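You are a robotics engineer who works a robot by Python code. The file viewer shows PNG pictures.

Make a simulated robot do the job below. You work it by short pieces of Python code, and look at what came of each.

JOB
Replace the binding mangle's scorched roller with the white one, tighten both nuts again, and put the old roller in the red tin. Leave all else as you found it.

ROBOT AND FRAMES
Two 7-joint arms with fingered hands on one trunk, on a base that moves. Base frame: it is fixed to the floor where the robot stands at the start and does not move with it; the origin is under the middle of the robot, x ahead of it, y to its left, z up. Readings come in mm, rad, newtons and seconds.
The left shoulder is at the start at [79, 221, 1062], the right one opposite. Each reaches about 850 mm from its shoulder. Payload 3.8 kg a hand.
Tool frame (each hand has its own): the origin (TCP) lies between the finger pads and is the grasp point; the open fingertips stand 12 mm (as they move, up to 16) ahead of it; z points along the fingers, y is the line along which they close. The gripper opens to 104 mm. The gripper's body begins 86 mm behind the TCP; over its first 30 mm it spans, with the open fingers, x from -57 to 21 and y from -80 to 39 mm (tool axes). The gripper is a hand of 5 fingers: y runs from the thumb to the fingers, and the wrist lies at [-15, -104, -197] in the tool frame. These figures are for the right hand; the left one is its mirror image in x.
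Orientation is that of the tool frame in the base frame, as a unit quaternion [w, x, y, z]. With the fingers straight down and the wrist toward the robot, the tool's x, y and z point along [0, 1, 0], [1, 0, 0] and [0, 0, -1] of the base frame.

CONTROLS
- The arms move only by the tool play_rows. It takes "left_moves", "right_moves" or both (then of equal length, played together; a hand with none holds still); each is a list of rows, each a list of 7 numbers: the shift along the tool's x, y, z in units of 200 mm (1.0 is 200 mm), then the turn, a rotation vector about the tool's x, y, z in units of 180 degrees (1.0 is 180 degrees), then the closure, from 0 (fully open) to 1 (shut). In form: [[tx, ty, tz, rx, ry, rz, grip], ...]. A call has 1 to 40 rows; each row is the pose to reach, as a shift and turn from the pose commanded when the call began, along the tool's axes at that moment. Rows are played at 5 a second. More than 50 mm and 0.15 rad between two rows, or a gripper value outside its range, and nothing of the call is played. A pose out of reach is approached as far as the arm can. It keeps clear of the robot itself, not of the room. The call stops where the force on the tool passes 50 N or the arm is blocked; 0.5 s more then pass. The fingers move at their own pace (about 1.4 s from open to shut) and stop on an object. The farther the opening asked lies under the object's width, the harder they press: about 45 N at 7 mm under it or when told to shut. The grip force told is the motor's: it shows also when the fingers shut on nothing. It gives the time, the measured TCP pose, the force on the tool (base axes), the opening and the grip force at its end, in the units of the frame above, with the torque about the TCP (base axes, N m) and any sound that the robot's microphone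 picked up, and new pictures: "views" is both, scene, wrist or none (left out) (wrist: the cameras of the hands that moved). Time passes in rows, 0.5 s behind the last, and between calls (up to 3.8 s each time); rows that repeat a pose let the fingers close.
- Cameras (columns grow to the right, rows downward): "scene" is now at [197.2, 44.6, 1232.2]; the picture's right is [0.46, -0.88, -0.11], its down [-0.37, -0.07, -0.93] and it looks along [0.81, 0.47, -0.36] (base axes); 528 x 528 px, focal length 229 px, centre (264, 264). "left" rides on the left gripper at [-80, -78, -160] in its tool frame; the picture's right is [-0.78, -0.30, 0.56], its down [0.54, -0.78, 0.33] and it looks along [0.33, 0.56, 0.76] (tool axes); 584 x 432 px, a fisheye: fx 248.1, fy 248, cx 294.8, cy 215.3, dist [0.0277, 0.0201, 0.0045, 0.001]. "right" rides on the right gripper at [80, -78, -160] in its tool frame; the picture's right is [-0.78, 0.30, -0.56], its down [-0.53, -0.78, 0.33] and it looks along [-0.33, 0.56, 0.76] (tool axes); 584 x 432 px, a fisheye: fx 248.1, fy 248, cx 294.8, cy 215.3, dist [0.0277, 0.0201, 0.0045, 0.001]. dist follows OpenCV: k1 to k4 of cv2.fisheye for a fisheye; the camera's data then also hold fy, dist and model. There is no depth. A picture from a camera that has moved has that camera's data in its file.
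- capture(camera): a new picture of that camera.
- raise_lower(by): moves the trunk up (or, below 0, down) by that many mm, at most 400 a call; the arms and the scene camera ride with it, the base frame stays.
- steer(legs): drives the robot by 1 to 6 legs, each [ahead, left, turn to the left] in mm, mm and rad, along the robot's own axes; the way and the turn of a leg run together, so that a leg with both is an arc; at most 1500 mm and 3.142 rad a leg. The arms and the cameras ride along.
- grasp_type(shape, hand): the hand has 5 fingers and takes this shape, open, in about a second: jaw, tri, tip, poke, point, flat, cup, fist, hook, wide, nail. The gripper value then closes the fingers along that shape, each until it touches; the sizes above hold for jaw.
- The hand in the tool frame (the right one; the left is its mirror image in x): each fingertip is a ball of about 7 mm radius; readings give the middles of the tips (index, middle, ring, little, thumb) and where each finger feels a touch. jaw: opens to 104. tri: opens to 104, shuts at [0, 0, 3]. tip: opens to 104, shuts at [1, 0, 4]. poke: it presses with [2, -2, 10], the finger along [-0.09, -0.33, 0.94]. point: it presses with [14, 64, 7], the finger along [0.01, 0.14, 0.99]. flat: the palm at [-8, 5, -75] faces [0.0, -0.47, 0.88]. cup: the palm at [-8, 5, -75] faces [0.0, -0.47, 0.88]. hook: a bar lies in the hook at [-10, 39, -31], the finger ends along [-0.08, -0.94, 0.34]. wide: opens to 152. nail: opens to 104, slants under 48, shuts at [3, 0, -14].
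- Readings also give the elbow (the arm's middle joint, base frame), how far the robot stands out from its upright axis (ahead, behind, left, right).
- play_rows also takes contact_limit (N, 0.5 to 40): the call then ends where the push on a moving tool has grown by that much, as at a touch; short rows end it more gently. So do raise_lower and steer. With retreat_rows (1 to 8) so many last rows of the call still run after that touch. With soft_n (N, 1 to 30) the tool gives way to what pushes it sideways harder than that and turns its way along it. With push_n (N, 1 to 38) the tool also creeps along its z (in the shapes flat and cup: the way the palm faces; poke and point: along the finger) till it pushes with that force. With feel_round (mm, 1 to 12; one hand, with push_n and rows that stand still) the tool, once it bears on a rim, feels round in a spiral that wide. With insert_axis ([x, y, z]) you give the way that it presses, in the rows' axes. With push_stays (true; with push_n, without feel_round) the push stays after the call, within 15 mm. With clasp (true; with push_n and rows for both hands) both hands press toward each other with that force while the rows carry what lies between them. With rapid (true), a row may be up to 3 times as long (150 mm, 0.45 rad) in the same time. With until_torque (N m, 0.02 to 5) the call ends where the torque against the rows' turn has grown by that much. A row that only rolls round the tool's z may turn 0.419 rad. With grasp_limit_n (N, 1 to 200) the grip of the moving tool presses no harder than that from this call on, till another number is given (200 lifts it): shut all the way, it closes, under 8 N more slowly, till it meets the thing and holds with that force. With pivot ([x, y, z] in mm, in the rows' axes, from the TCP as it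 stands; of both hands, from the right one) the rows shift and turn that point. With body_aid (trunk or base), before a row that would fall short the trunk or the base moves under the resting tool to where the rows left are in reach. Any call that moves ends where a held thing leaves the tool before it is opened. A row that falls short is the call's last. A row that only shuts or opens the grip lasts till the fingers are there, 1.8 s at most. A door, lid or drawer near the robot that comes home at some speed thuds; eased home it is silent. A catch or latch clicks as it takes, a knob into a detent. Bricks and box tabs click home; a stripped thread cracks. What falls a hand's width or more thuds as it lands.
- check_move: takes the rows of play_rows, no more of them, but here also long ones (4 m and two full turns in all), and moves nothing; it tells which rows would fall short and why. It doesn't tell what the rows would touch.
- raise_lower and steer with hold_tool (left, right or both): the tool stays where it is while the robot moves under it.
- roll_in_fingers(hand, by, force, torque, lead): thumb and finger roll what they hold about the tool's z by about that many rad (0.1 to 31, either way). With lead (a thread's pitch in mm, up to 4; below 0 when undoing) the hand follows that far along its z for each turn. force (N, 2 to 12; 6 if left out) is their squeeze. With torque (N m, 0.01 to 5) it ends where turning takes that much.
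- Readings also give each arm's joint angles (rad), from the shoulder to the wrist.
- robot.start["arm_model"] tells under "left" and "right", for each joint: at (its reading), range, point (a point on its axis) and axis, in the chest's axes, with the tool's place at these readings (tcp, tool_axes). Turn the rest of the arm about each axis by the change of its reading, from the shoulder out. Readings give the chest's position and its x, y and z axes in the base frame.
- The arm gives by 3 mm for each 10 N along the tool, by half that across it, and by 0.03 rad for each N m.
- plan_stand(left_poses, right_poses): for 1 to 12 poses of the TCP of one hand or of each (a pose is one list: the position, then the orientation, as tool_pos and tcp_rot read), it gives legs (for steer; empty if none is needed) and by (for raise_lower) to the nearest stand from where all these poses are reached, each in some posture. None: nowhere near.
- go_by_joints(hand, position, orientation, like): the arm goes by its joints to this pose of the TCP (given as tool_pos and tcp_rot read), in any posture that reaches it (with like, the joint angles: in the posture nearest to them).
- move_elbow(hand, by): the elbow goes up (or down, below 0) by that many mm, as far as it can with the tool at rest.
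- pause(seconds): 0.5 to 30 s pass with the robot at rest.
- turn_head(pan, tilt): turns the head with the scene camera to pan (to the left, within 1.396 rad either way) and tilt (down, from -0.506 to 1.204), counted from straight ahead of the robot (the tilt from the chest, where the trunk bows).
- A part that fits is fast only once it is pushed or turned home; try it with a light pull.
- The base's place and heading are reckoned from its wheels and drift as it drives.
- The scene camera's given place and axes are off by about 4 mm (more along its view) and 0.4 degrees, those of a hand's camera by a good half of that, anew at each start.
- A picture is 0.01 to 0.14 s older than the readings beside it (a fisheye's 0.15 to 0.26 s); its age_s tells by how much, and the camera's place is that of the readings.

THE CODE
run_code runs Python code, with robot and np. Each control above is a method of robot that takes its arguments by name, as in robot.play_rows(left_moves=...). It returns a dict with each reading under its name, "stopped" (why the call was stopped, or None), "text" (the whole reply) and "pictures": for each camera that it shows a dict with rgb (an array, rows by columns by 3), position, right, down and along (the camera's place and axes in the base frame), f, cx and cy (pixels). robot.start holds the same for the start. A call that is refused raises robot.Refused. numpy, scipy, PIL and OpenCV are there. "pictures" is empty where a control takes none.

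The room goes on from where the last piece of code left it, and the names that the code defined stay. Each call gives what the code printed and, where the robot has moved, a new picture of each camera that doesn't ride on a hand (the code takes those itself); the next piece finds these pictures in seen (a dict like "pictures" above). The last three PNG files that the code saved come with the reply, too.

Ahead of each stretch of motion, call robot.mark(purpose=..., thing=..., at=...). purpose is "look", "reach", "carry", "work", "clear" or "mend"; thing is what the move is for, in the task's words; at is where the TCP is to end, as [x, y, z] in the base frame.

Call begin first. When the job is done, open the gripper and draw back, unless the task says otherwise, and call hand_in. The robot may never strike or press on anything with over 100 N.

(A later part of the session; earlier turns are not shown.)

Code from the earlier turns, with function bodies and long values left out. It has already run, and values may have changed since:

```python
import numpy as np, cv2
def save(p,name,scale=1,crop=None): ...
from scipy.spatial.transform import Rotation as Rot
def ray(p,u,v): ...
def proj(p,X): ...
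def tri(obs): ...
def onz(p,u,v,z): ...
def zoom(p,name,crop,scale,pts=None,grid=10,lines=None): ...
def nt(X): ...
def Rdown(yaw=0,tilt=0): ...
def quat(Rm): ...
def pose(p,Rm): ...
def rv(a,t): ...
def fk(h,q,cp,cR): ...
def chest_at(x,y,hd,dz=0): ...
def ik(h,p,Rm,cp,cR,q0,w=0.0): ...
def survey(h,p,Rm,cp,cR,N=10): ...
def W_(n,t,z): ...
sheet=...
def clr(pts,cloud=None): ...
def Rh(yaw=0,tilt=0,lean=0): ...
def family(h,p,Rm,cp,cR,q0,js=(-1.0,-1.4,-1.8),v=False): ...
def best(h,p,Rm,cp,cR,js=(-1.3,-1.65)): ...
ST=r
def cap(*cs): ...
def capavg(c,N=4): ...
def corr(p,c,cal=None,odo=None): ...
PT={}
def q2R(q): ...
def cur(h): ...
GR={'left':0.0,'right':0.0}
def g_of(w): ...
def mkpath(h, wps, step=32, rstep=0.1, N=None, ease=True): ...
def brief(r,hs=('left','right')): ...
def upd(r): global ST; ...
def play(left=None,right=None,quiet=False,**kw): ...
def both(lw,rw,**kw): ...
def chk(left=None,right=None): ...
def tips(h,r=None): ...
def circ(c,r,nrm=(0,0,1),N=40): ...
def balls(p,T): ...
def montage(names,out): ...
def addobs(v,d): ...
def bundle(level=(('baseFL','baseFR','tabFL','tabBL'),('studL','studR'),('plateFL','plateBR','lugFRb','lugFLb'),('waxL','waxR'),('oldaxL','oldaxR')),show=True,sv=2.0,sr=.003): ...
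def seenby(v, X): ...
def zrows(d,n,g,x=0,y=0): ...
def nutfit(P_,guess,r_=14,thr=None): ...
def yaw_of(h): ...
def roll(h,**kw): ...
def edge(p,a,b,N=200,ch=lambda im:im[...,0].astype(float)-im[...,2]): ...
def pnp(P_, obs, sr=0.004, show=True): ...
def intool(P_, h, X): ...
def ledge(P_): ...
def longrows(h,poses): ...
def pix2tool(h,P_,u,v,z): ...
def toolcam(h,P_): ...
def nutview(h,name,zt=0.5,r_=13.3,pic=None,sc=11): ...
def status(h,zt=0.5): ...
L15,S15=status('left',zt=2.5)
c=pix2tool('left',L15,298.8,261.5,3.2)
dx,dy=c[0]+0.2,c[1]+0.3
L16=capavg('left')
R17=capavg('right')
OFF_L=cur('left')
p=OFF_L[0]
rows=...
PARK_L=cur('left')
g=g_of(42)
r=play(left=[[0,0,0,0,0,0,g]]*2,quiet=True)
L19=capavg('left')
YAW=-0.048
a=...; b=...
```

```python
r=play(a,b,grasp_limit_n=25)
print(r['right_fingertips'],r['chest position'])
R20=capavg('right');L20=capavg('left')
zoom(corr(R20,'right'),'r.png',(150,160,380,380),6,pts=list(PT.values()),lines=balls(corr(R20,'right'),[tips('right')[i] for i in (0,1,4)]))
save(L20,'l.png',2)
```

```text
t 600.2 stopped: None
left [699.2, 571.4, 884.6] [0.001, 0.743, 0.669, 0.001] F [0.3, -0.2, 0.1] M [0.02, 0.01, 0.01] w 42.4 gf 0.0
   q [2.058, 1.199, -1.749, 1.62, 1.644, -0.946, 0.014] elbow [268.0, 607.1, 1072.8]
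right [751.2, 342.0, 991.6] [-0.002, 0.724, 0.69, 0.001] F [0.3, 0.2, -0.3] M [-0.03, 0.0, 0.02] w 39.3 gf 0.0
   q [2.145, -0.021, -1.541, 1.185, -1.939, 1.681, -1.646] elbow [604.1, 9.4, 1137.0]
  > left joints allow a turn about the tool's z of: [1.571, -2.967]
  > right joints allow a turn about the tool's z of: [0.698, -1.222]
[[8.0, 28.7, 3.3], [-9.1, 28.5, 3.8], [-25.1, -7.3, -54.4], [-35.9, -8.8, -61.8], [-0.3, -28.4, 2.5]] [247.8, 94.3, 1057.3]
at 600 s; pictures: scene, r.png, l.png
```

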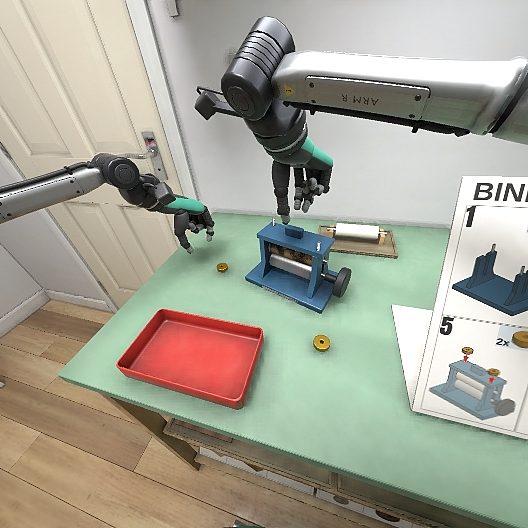

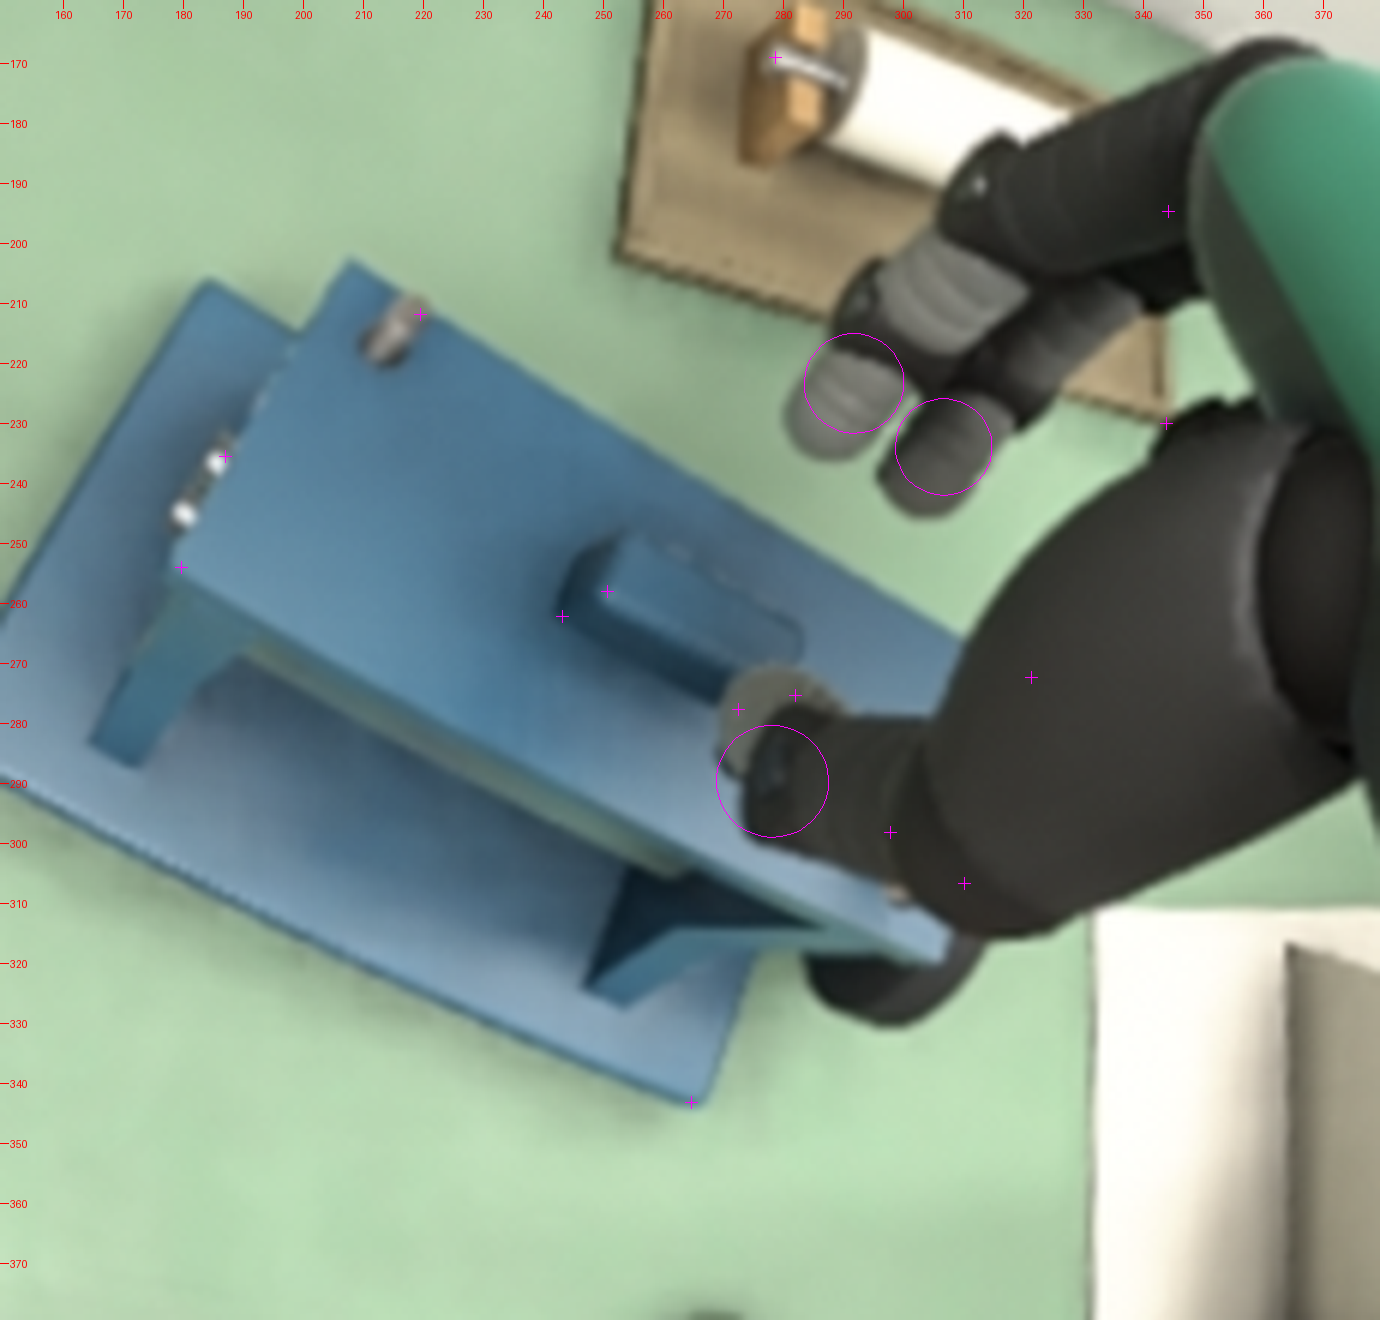

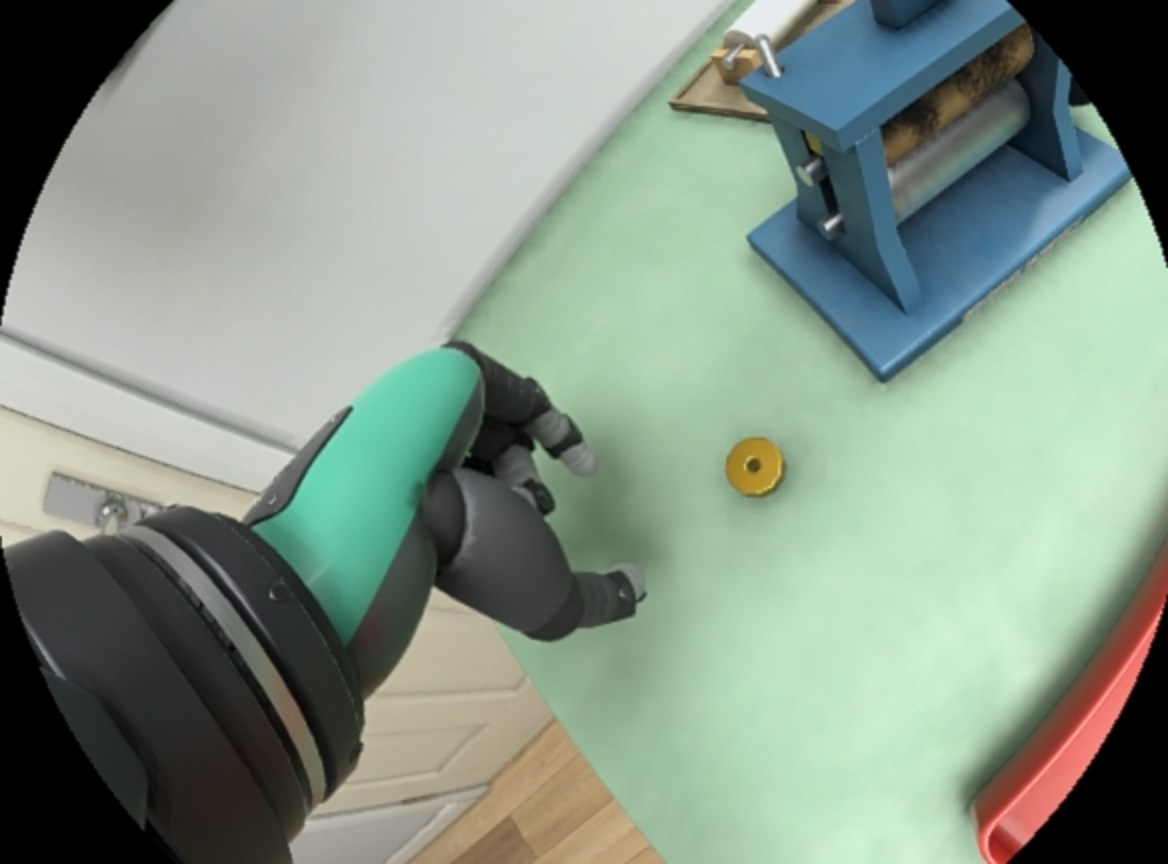

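```python
r=robot.capture(camera='right');print(r['text']);print(r.keys())
o20=dict(studL=(218.3,211),plateFL=(177.7,254),lugFLb=(242.3,261),baseFR=(266,344),waxL=(277.5,169),boardFR=(344.5,230),lugFLt=(249.7,258.5))
R20c=corr(R20,'right');T=pnp(R20c,o20)
C0=(PT['studL']+PT['studR'])/2
print(T(C0).round(1),intool(R20c,'right',T(C0)).round(1),intool(R20c,'right',T(PT['studL'])).round(1),intool(R20c,'right',T(PT['studR'])).round(1))
Q=toolcam('right',R20)
print(onz(Q,287.7,228.2,3.5),onz(Q,303.8,238,3.8),onz(Q,278.3,279.3,2.8))
zoom(L20,'l.png',(360,0,584,200),6)
```

```text
taken
dict_keys(['stopped', 'text', 'taken', 'pictures'])
shift [-0.8  1.7  2.3] rot [-0.0066  0.0047  0.0032] res 0.93
[752.2 344.9 953.4] [ 0.8  1.6 38.1] [60.8 20.4 38.8] [-59.3 -17.2  37.5]
[ 7.8 23.3  3.5] [-9.7 24.1  3.8] [  0.4 -20.1   2.8]
at 600 s; pictures: l.png
```

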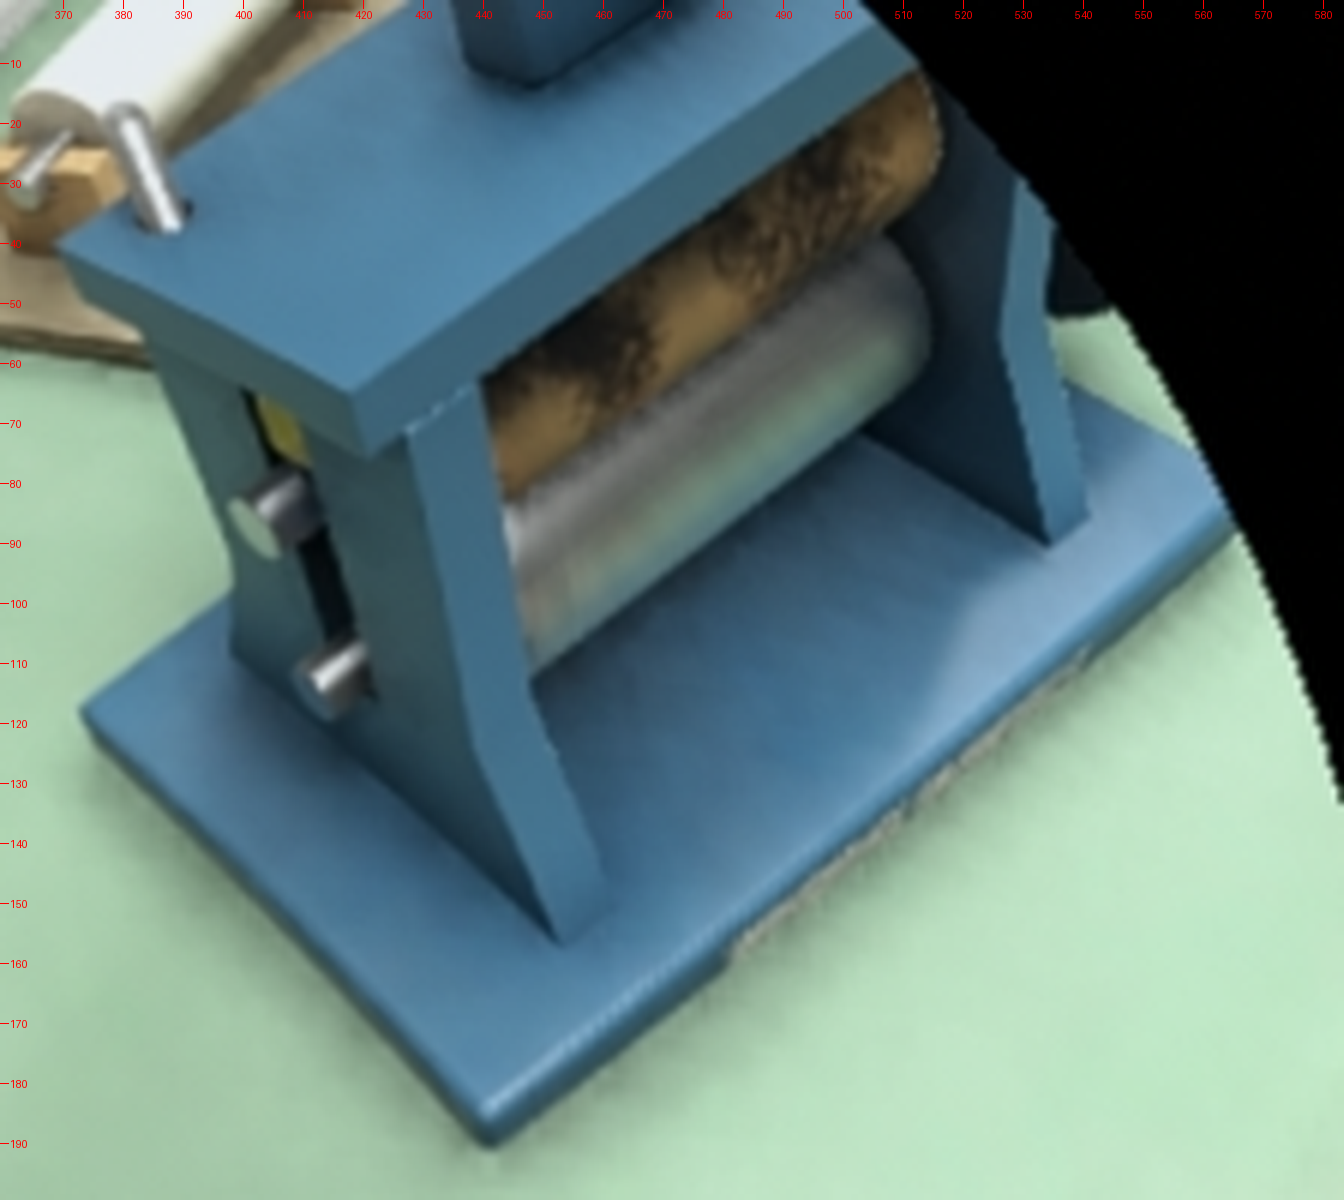

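```python
robot.mark(purpose="reach",thing="top plate",at=[752,344,952])
p,Rm=cur('right')
tgt=p+Rm@np.array([1.2,1.3,39.0])
rows=mkpath('right',[(p+Rm@np.array([1.2,1.3,22.0]),None,g_of(38)),(tgt,None,g_of(34))],step=14)
r=play(right=rows,contact_limit=4)
if not r['stopped']:
    r=play(right=[[0,0,0,0,0,0,1.0]]*3,grasp_limit_n=25)
print(r['right_fingertips'])
R21=capavg('right');L21=capavg('left');GRAB=cur('right');qGRAB=ST['right_joint angles'];chGRAB=ST['chest position']
Q=toolcam('right',R21)
zoom(Q,'r.png',(170,160,400,380),6,lines=balls(Q,[np.array(ST['right_fingertips'][i]) for i in (0,1,4)]))
```

```text
t 602.5 stopped: None
right [752.9, 343.6, 953.8] [-0.002, 0.724, 0.69, 0.002] F [-0.1, 0.1, -0.1] M [0.01, 0.0, -0.01] w 33.7 gf 0.0
   q [2.089, -0.007, -1.585, 1.234, -1.972, 1.635, -1.592] elbow [610.7, 6.7, 1121.4]
  > right joints allow a turn about the tool's z of: [0.698, -1.222]
t 604.2 stopped: None
right [752.5, 343.9, 953.6] [-0.002, 0.723, 0.691, 0.002] F [-0.4, 0.1, 0.5] M [0.02, -0.03, 0.06] w 5.1 gf 25.1
   q [2.089, -0.007, -1.585, 1.236, -1.974, 1.635, -1.59] elbow [606.4, 7.2, 1121.0]
  > left_mean force: [0.19, 0.1, 0.08]
  > right_mean force: [0.25, 0.2, 0.37]
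  > right_touch: [[4.5, 6.0, 4.7], [-6.8, 5.5, 3.8], -, -, [-0.4, -7.7, 3.2]]
  > right joints allow a turn about the tool's z of: [0.698, -1.222]
[[3.7, 10.4, 5.2], [-7.8, 10.4, 4.5], [-24.7, -5.9, -59.0], [-36.1, -6.7, -66.1], [0.2, -13.2, 2.5]]
at 604 s; pictures: scene, r.png
```

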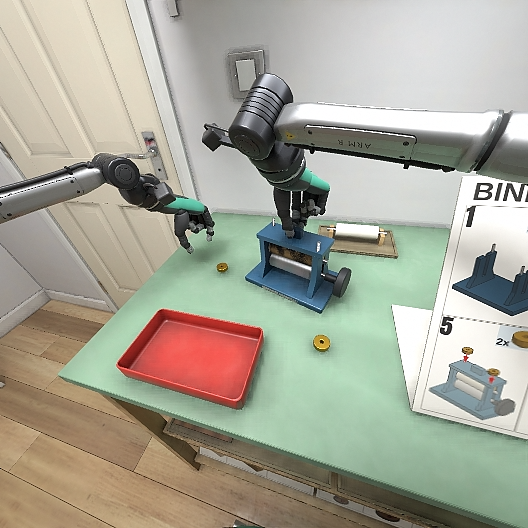

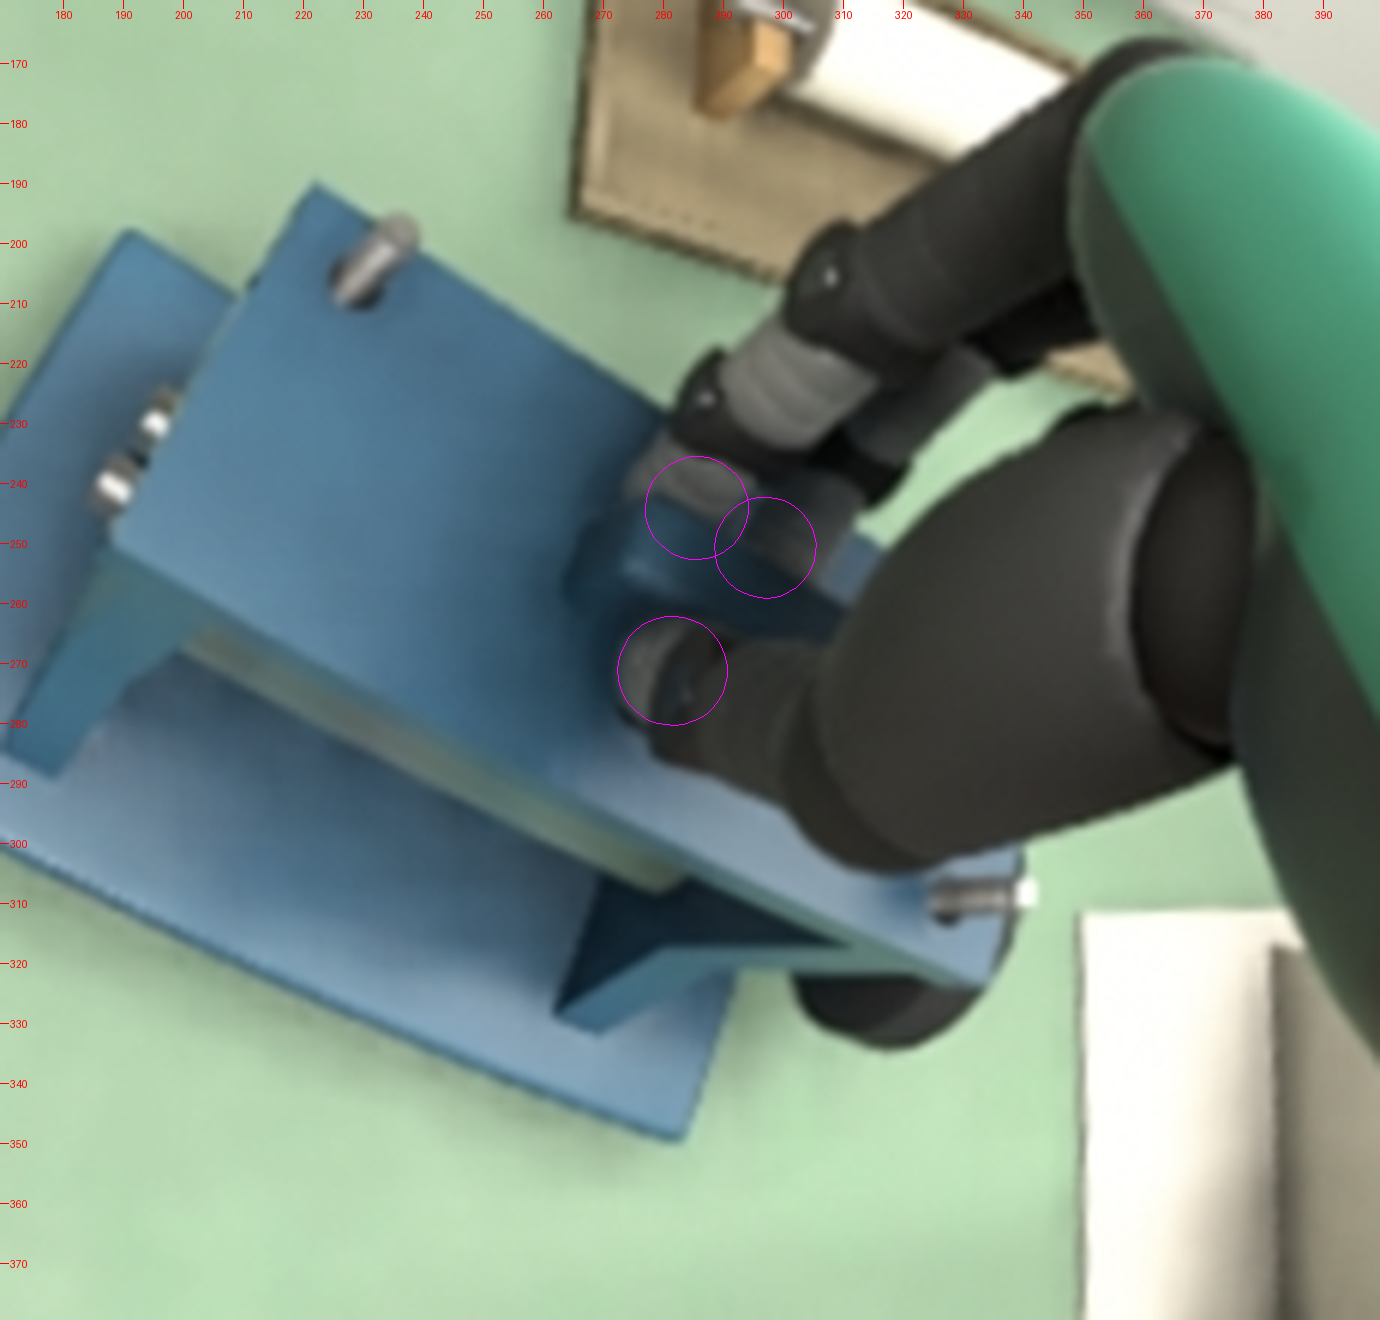

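```python
robot.mark(purpose="carry",thing="top plate",at=[752,344,994])
r=play(right=zrows(-40,8,1.0),contact_limit=12)
print(r['right_fingertips'])
R22=capavg('right');L22=capavg('left');S22=capavg('scene');UP=cur('right');qUP=ST['right_joint angles']
Q=toolcam('right',R22)
zoom(Q,'r.png',(140,160,400,380),5.5)
zoom(L22,'l.png',(340,0,584,200),5.5)
zoom(S22,'s.png',(235,190,365,320),9)
```

```text
t 606.3 stopped: None
right [752.9, 344.0, 993.8] [-0.001, 0.724, 0.69, 0.001] F [0.8, -0.6, -3.0] M [0.02, -0.07, -0.04] w 3.2 gf 24.9
   q [2.15, -0.028, -1.545, 1.171, -1.936, 1.676, -1.651] elbow [602.7, 10.1, 1137.7]
  > right_touch: [[10.6, 3.7, 4.1], [-11.3, 6.1, 2.8], -, -, [0.8, -9.4, 3.7]]
  > right joints allow a turn about the tool's z of: [0.524, -1.222]
[[12.1, 8.0, 5.2], [-10.4, 10.6, 2.8], [-24.7, -4.2, -65.6], [-37.6, -4.8, -70.7], [1.4, -14.6, 4.1]]
at 606 s; pictures: scene, r.png, l.png, s.png
```

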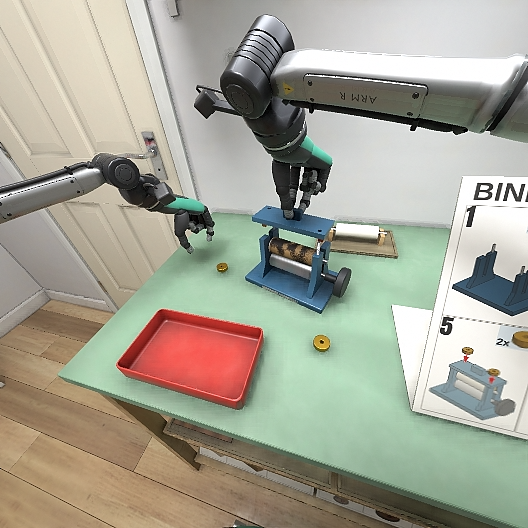

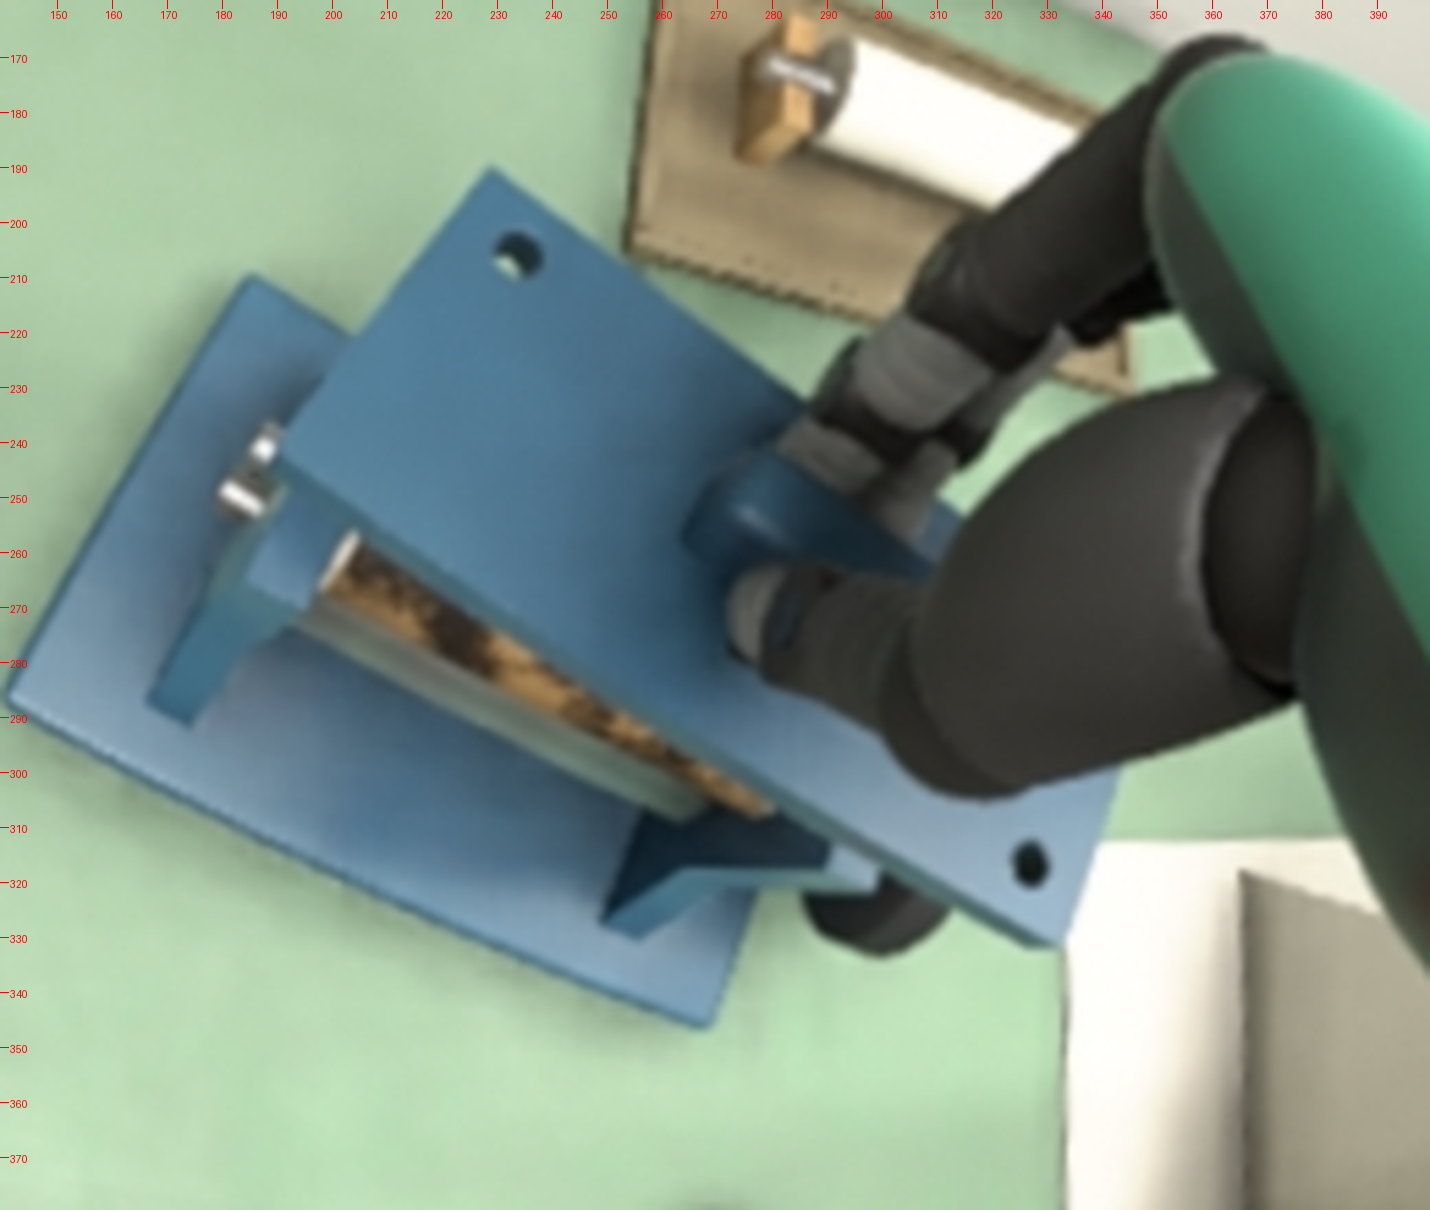

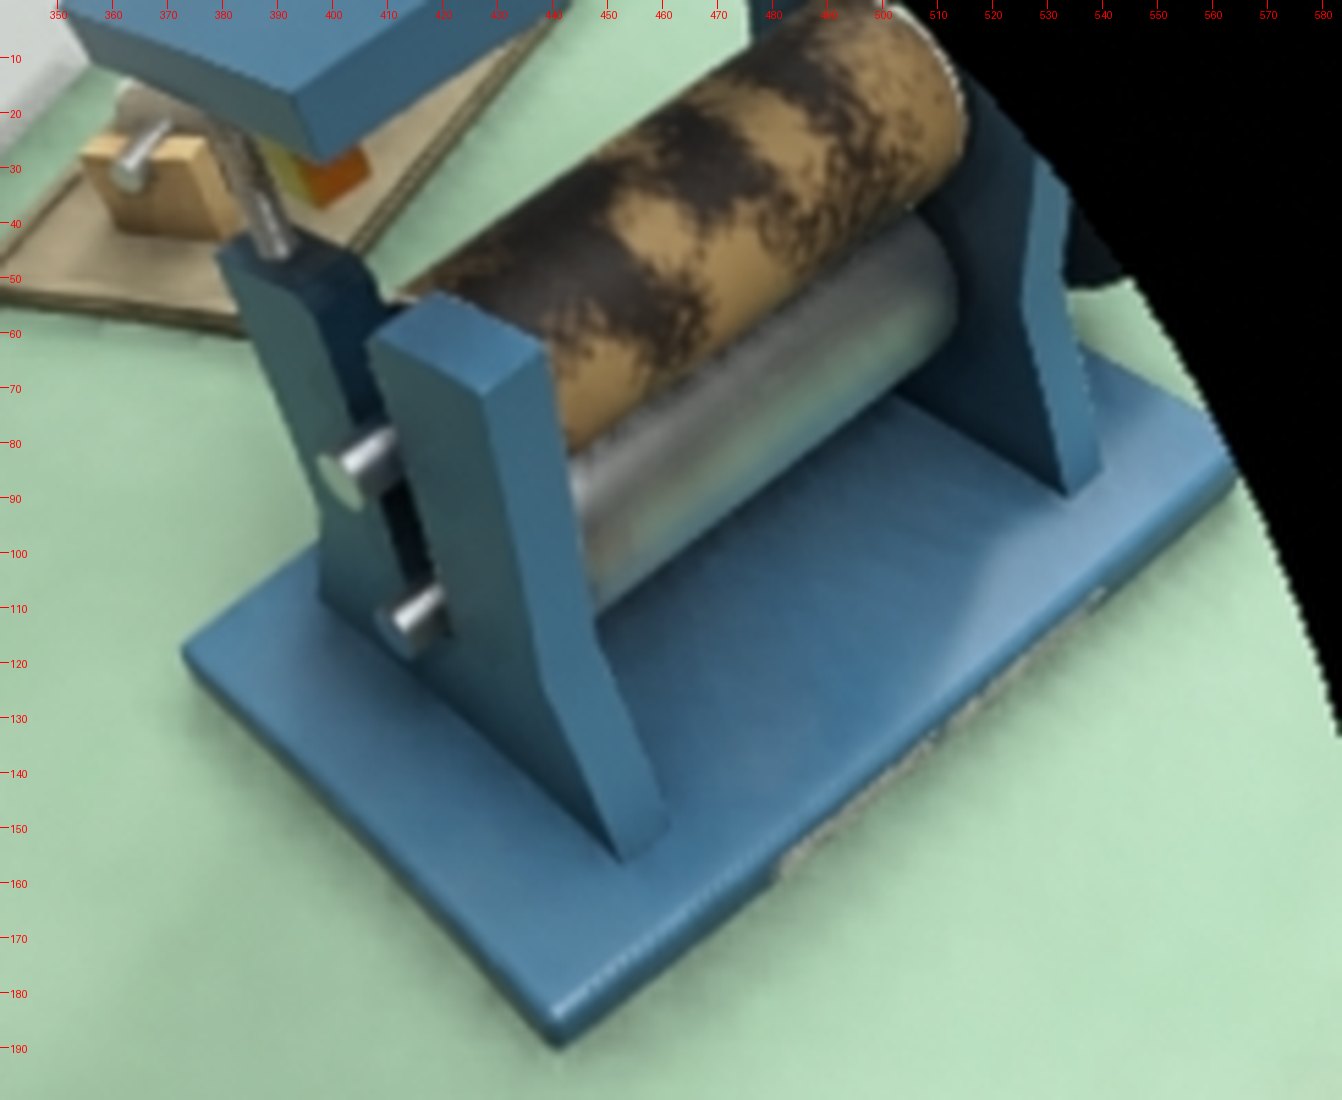

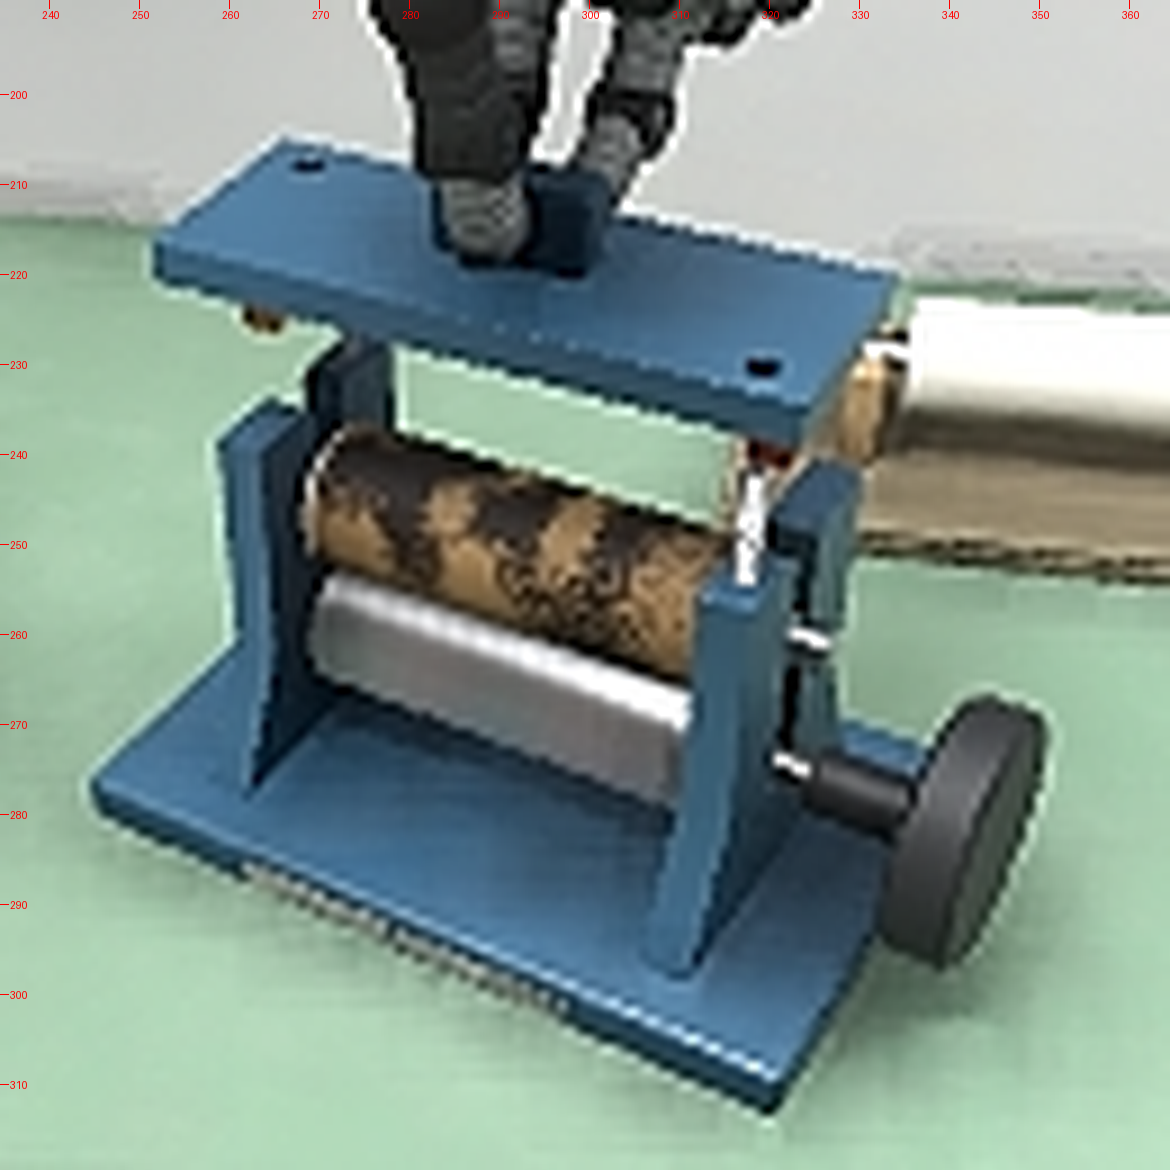

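```python
def rowposes(h,rows):
    p0,R0=cur(h);return [(p0+R0@(np.array(r[:3])*200),R0@Rot.from_rotvec(np.array(r[3:6])*np.pi).as_matrix()) for r in rows]
def keypts(h,p,Rm,plate=False):
    sg=1 if h=='right' else -1
    K=[([80,-78,-160],30),([40,-90,-175],15),([-15,-104,-197],45),([-15,-137,-241],50),([-17,-30,-110],48),([-17,50,-60],40),([0,-50,-40],18),([0,0,0],25)]
    if plate: K+=[([60,0,18],35),([-60,0,18],35)]
    return [(p+Rm@(np.array(k)*[sg,1,1]),r_) for k,r_ in K]
def gap(a,b,plate=True):
    out=[]
    A=rowposes('left',a) if a else [cur('left')]*len(b);B=rowposes('right',b) if b else [cur('right')]*len(a)
    for (p,Rm),(q,Rq) in zip(A,B):
        out.append(int(min(np.linalg.norm(x-y)-r1-r2 for x,r1 in keypts('left',p,Rm) for y,r2 in keypts('right',q,Rq,plate))))
    return out
ax=np.array([-np.sin(YAW),np.cos(YAW),0]);fw=np.array([np.cos(YAW),np.sin(YAW),0])
ROLL_C=np.array([753.0,342.0,903.5])
HOLD=([590,215,925],Rh(0.9))
pr=cur('right')[0]
rw=[(pr+[-4,-3,16],None,1),([690,290,1005],Rh(0.3),1),([610,228,965],Rh(0.78),1),(HOLD[0],HOLD[1],1)]
lw=[([702,565,915],Rh(-0.1),0.1),([715,520,985],Rh(-0.08),0.2),([745,400,1000],Rh(YAW),g_of(70)),(ROLL_C-12*ax+[0,0,75],Rh(YAW),g_of(66))]
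GR['left']=0.0
N=24
b=mkpath('right',rw,N=18);b=b+[b[-1]]*(N-18)
a=mkpath('left',lw,N=20);a=[[0,0,0,0,0,0,0.0]]*(N-20)+a
print(gap(a,b));chk(a,b)
```

```text
[96, 99, 99, 101, 100, 102, 109, 115, 122, 131, 141, 147, 140, 132, 125, 123, 124, 124, 110, 96, 84, 74, 65, 58]
every row is in reach
left fingertips at the last pose, as now bent (base frame): [[781.0, 327.0, 974.0], [749.0, 337.0, 1025.0], [747.0, 354.0, 1033.0], [747.0, 366.0, 1040.0], [724.0, 330.0, 975.0]]
right fingertips at the last pose, as now bent (base frame): [[585.0, 228.0, 920.0], [603.0, 216.0, 922.0], [606.0, 196.0, 991.0], [615.0, 188.0, 996.0], [579.0, 204.0, 921.0]]
at 606 s; pictures: scene
```

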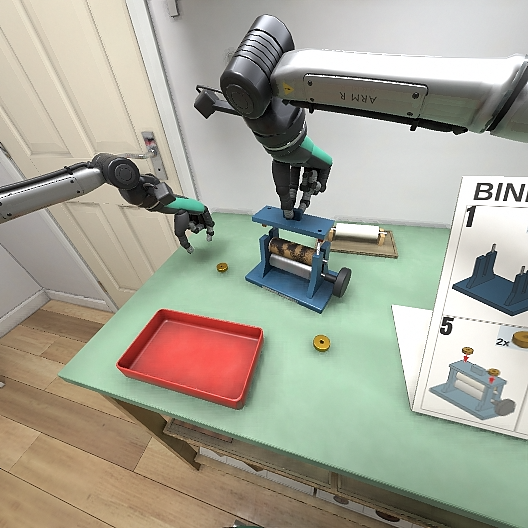

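```python
def gap1(pl,Rl,pr,Rr):
    return int(min(np.linalg.norm(x-y)-r1-r2 for x,r1 in keypts('left',np.array(pl,float),Rl) for y,r2 in keypts('right',np.array(pr,float),Rr,True)))
for H,y in (([572,205,900],.9),([565,195,895],1.0),([575,185,895],1.1),([560,180,895],1.1)):
    print(H,y,gap1(ROLL_C-12*ax,Rh(YAW),H,Rh(y)),gap1(ROLL_C-12*ax,Rh(YAW,.2),H,Rh(y)),gap1([500,395,845],Rh(.15,-.35),H,Rh(y)),gap1([500,395,900],Rh(.15,-.35),H,Rh(y)),gap1([620,370,990],Rh(.1,-.15),H,Rh(y)),
      'sheet',int(min(np.min(np.linalg.norm(sheet-x,axis=1))-r_ for x,r_ in keypts('right',np.array(H,float),Rh(y),True))))
    chk(right=longrows('right',[([690,290,1005],Rh(0.3)),(H,Rh(y))]))
```

```text
[572, 205, 900] 0.9 48 20 69 65 74 sheet 37
every row is in reach
right fingertips at the last pose, as now bent (base frame): [[567.0, 218.0, 895.0], [585.0, 206.0, 897.0], [588.0, 186.0, 966.0], [597.0, 178.0, 971.0], [562.0, 194.0, 896.0]]
[565, 195, 895] 1.0 58 29 86 87 81 sheet 33
every row is in reach
right fingertips at the last pose, as now bent (base frame): [[559.0, 207.0, 890.0], [578.0, 198.0, 892.0], [583.0, 178.0, 961.0], [592.0, 171.0, 966.0], [556.0, 184.0, 891.0]]
[575, 185, 895] 1.1 57 29 94 104 87 sheet 26
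every row is in reach
right fingertips at the last pose, as now bent (base frame): [[568.0, 197.0, 890.0], [587.0, 189.0, 892.0], [594.0, 170.0, 961.0], [605.0, 164.0, 966.0], [567.0, 173.0, 891.0]]
[560, 180, 895] 1.1 65 36 86 112 93 sheet 24
every row is in reach
right fingertips at the last pose, as now bent (base frame): [[553.0, 192.0, 890.0], [572.0, 184.0, 892.0], [579.0, 165.0, 961.0], [590.0, 159.0, 966.0], [552.0, 168.0, 891.0]]
at 606 s; pictures: scene
```

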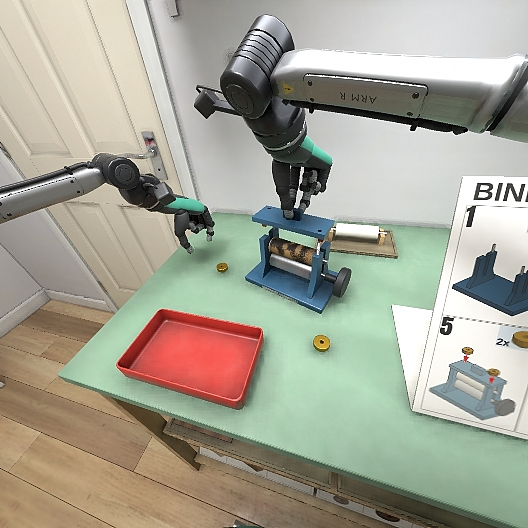

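```python
HOLD=([562,200,897],Rh(1.0))
robot.mark(purpose="carry",thing="top plate",at=HOLD[0])
upd(robot.grasp_type(shape='jaw',hand='left'));GR['left']=0.0
pr=cur('right')[0]
rw=[(pr+[-3,-2,17],None,1),([690,292,1008],Rh(0.3),1),([598,222,960],Rh(0.82),1),(HOLD[0],HOLD[1],1)]
N=25
b=mkpath('right',rw,N=19);b=b+[b[-1]]*(N-19)
a=mkpath('left',lw,N=21);a=[[0,0,0,0,0,0,0.0]]*(N-21)+a
print(gap(a,b))
r=play(a,b)
print(r['left_fingertips'],r['right_fingertips'],r['chest position'])
L23=capavg('left');R23=capavg('right');S23=capavg('scene')
zoom(corr(L23,'left'),'l.png',(220,130,480,370),5.5,pts=list(PT.values()),lines=balls(corr(L23,'left'),tips('left')))
zoom(toolcam('right',R23),'r.png',(140,160,400,380),5.5)
```

```text
[97, 100, 100, 102, 101, 104, 109, 117, 130, 143, 154, 153, 150, 147, 145, 146, 150, 155, 151, 139, 128, 117, 108, 101, 95]
t 612.8 stopped: None
left [752.2, 327.9, 978.5] [-0.004, 0.724, 0.69, 0.001] F [-0.1, 0.1, 1.0] M [0.0, 0.01, 0.01] w 67.9 gf 0.0
   q [2.257, 0.691, -1.735, 1.714, 1.489, -1.14, 0.737] elbow [382.8, 539.0, 1147.4]
right [559.3, 198.4, 896.8] [0.0, 0.28, 0.96, -0.001] F [-0.1, -0.1, -2.8] M [0.02, 0.03, -0.01] w 3.2 gf 25.2
   q [1.901, 0.742, -1.461, 2.431, -1.97, 1.293, -2.084] elbow [626.8, -205.9, 1072.4]
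  > right_touch: [[2.9, 7.9, 4.4], -, -, -, [1.5, -10.2, 3.9]]
  > left joints allow a turn about the tool's z of: [1.92, -2.269]
  > right joints allow a turn about the tool's z of: [5.76, -0.524]
[[-5.6, 40.0, 4.1], [10.8, 39.7, 4.3], [27.1, 40.6, -0.1], [43.0, 42.1, -11.8], [0.2, -41.0, 3.6]] [[4.7, 8.0, 5.4], [-6.1, 9.0, 3.2], [-24.7, -4.2, -65.6], [-37.6, -4.8, -70.7], [1.9, -14.5, 4.0]] [247.8, 93.1, 1060.7]
at 613 s; pictures: scene, l.png, r.png
```

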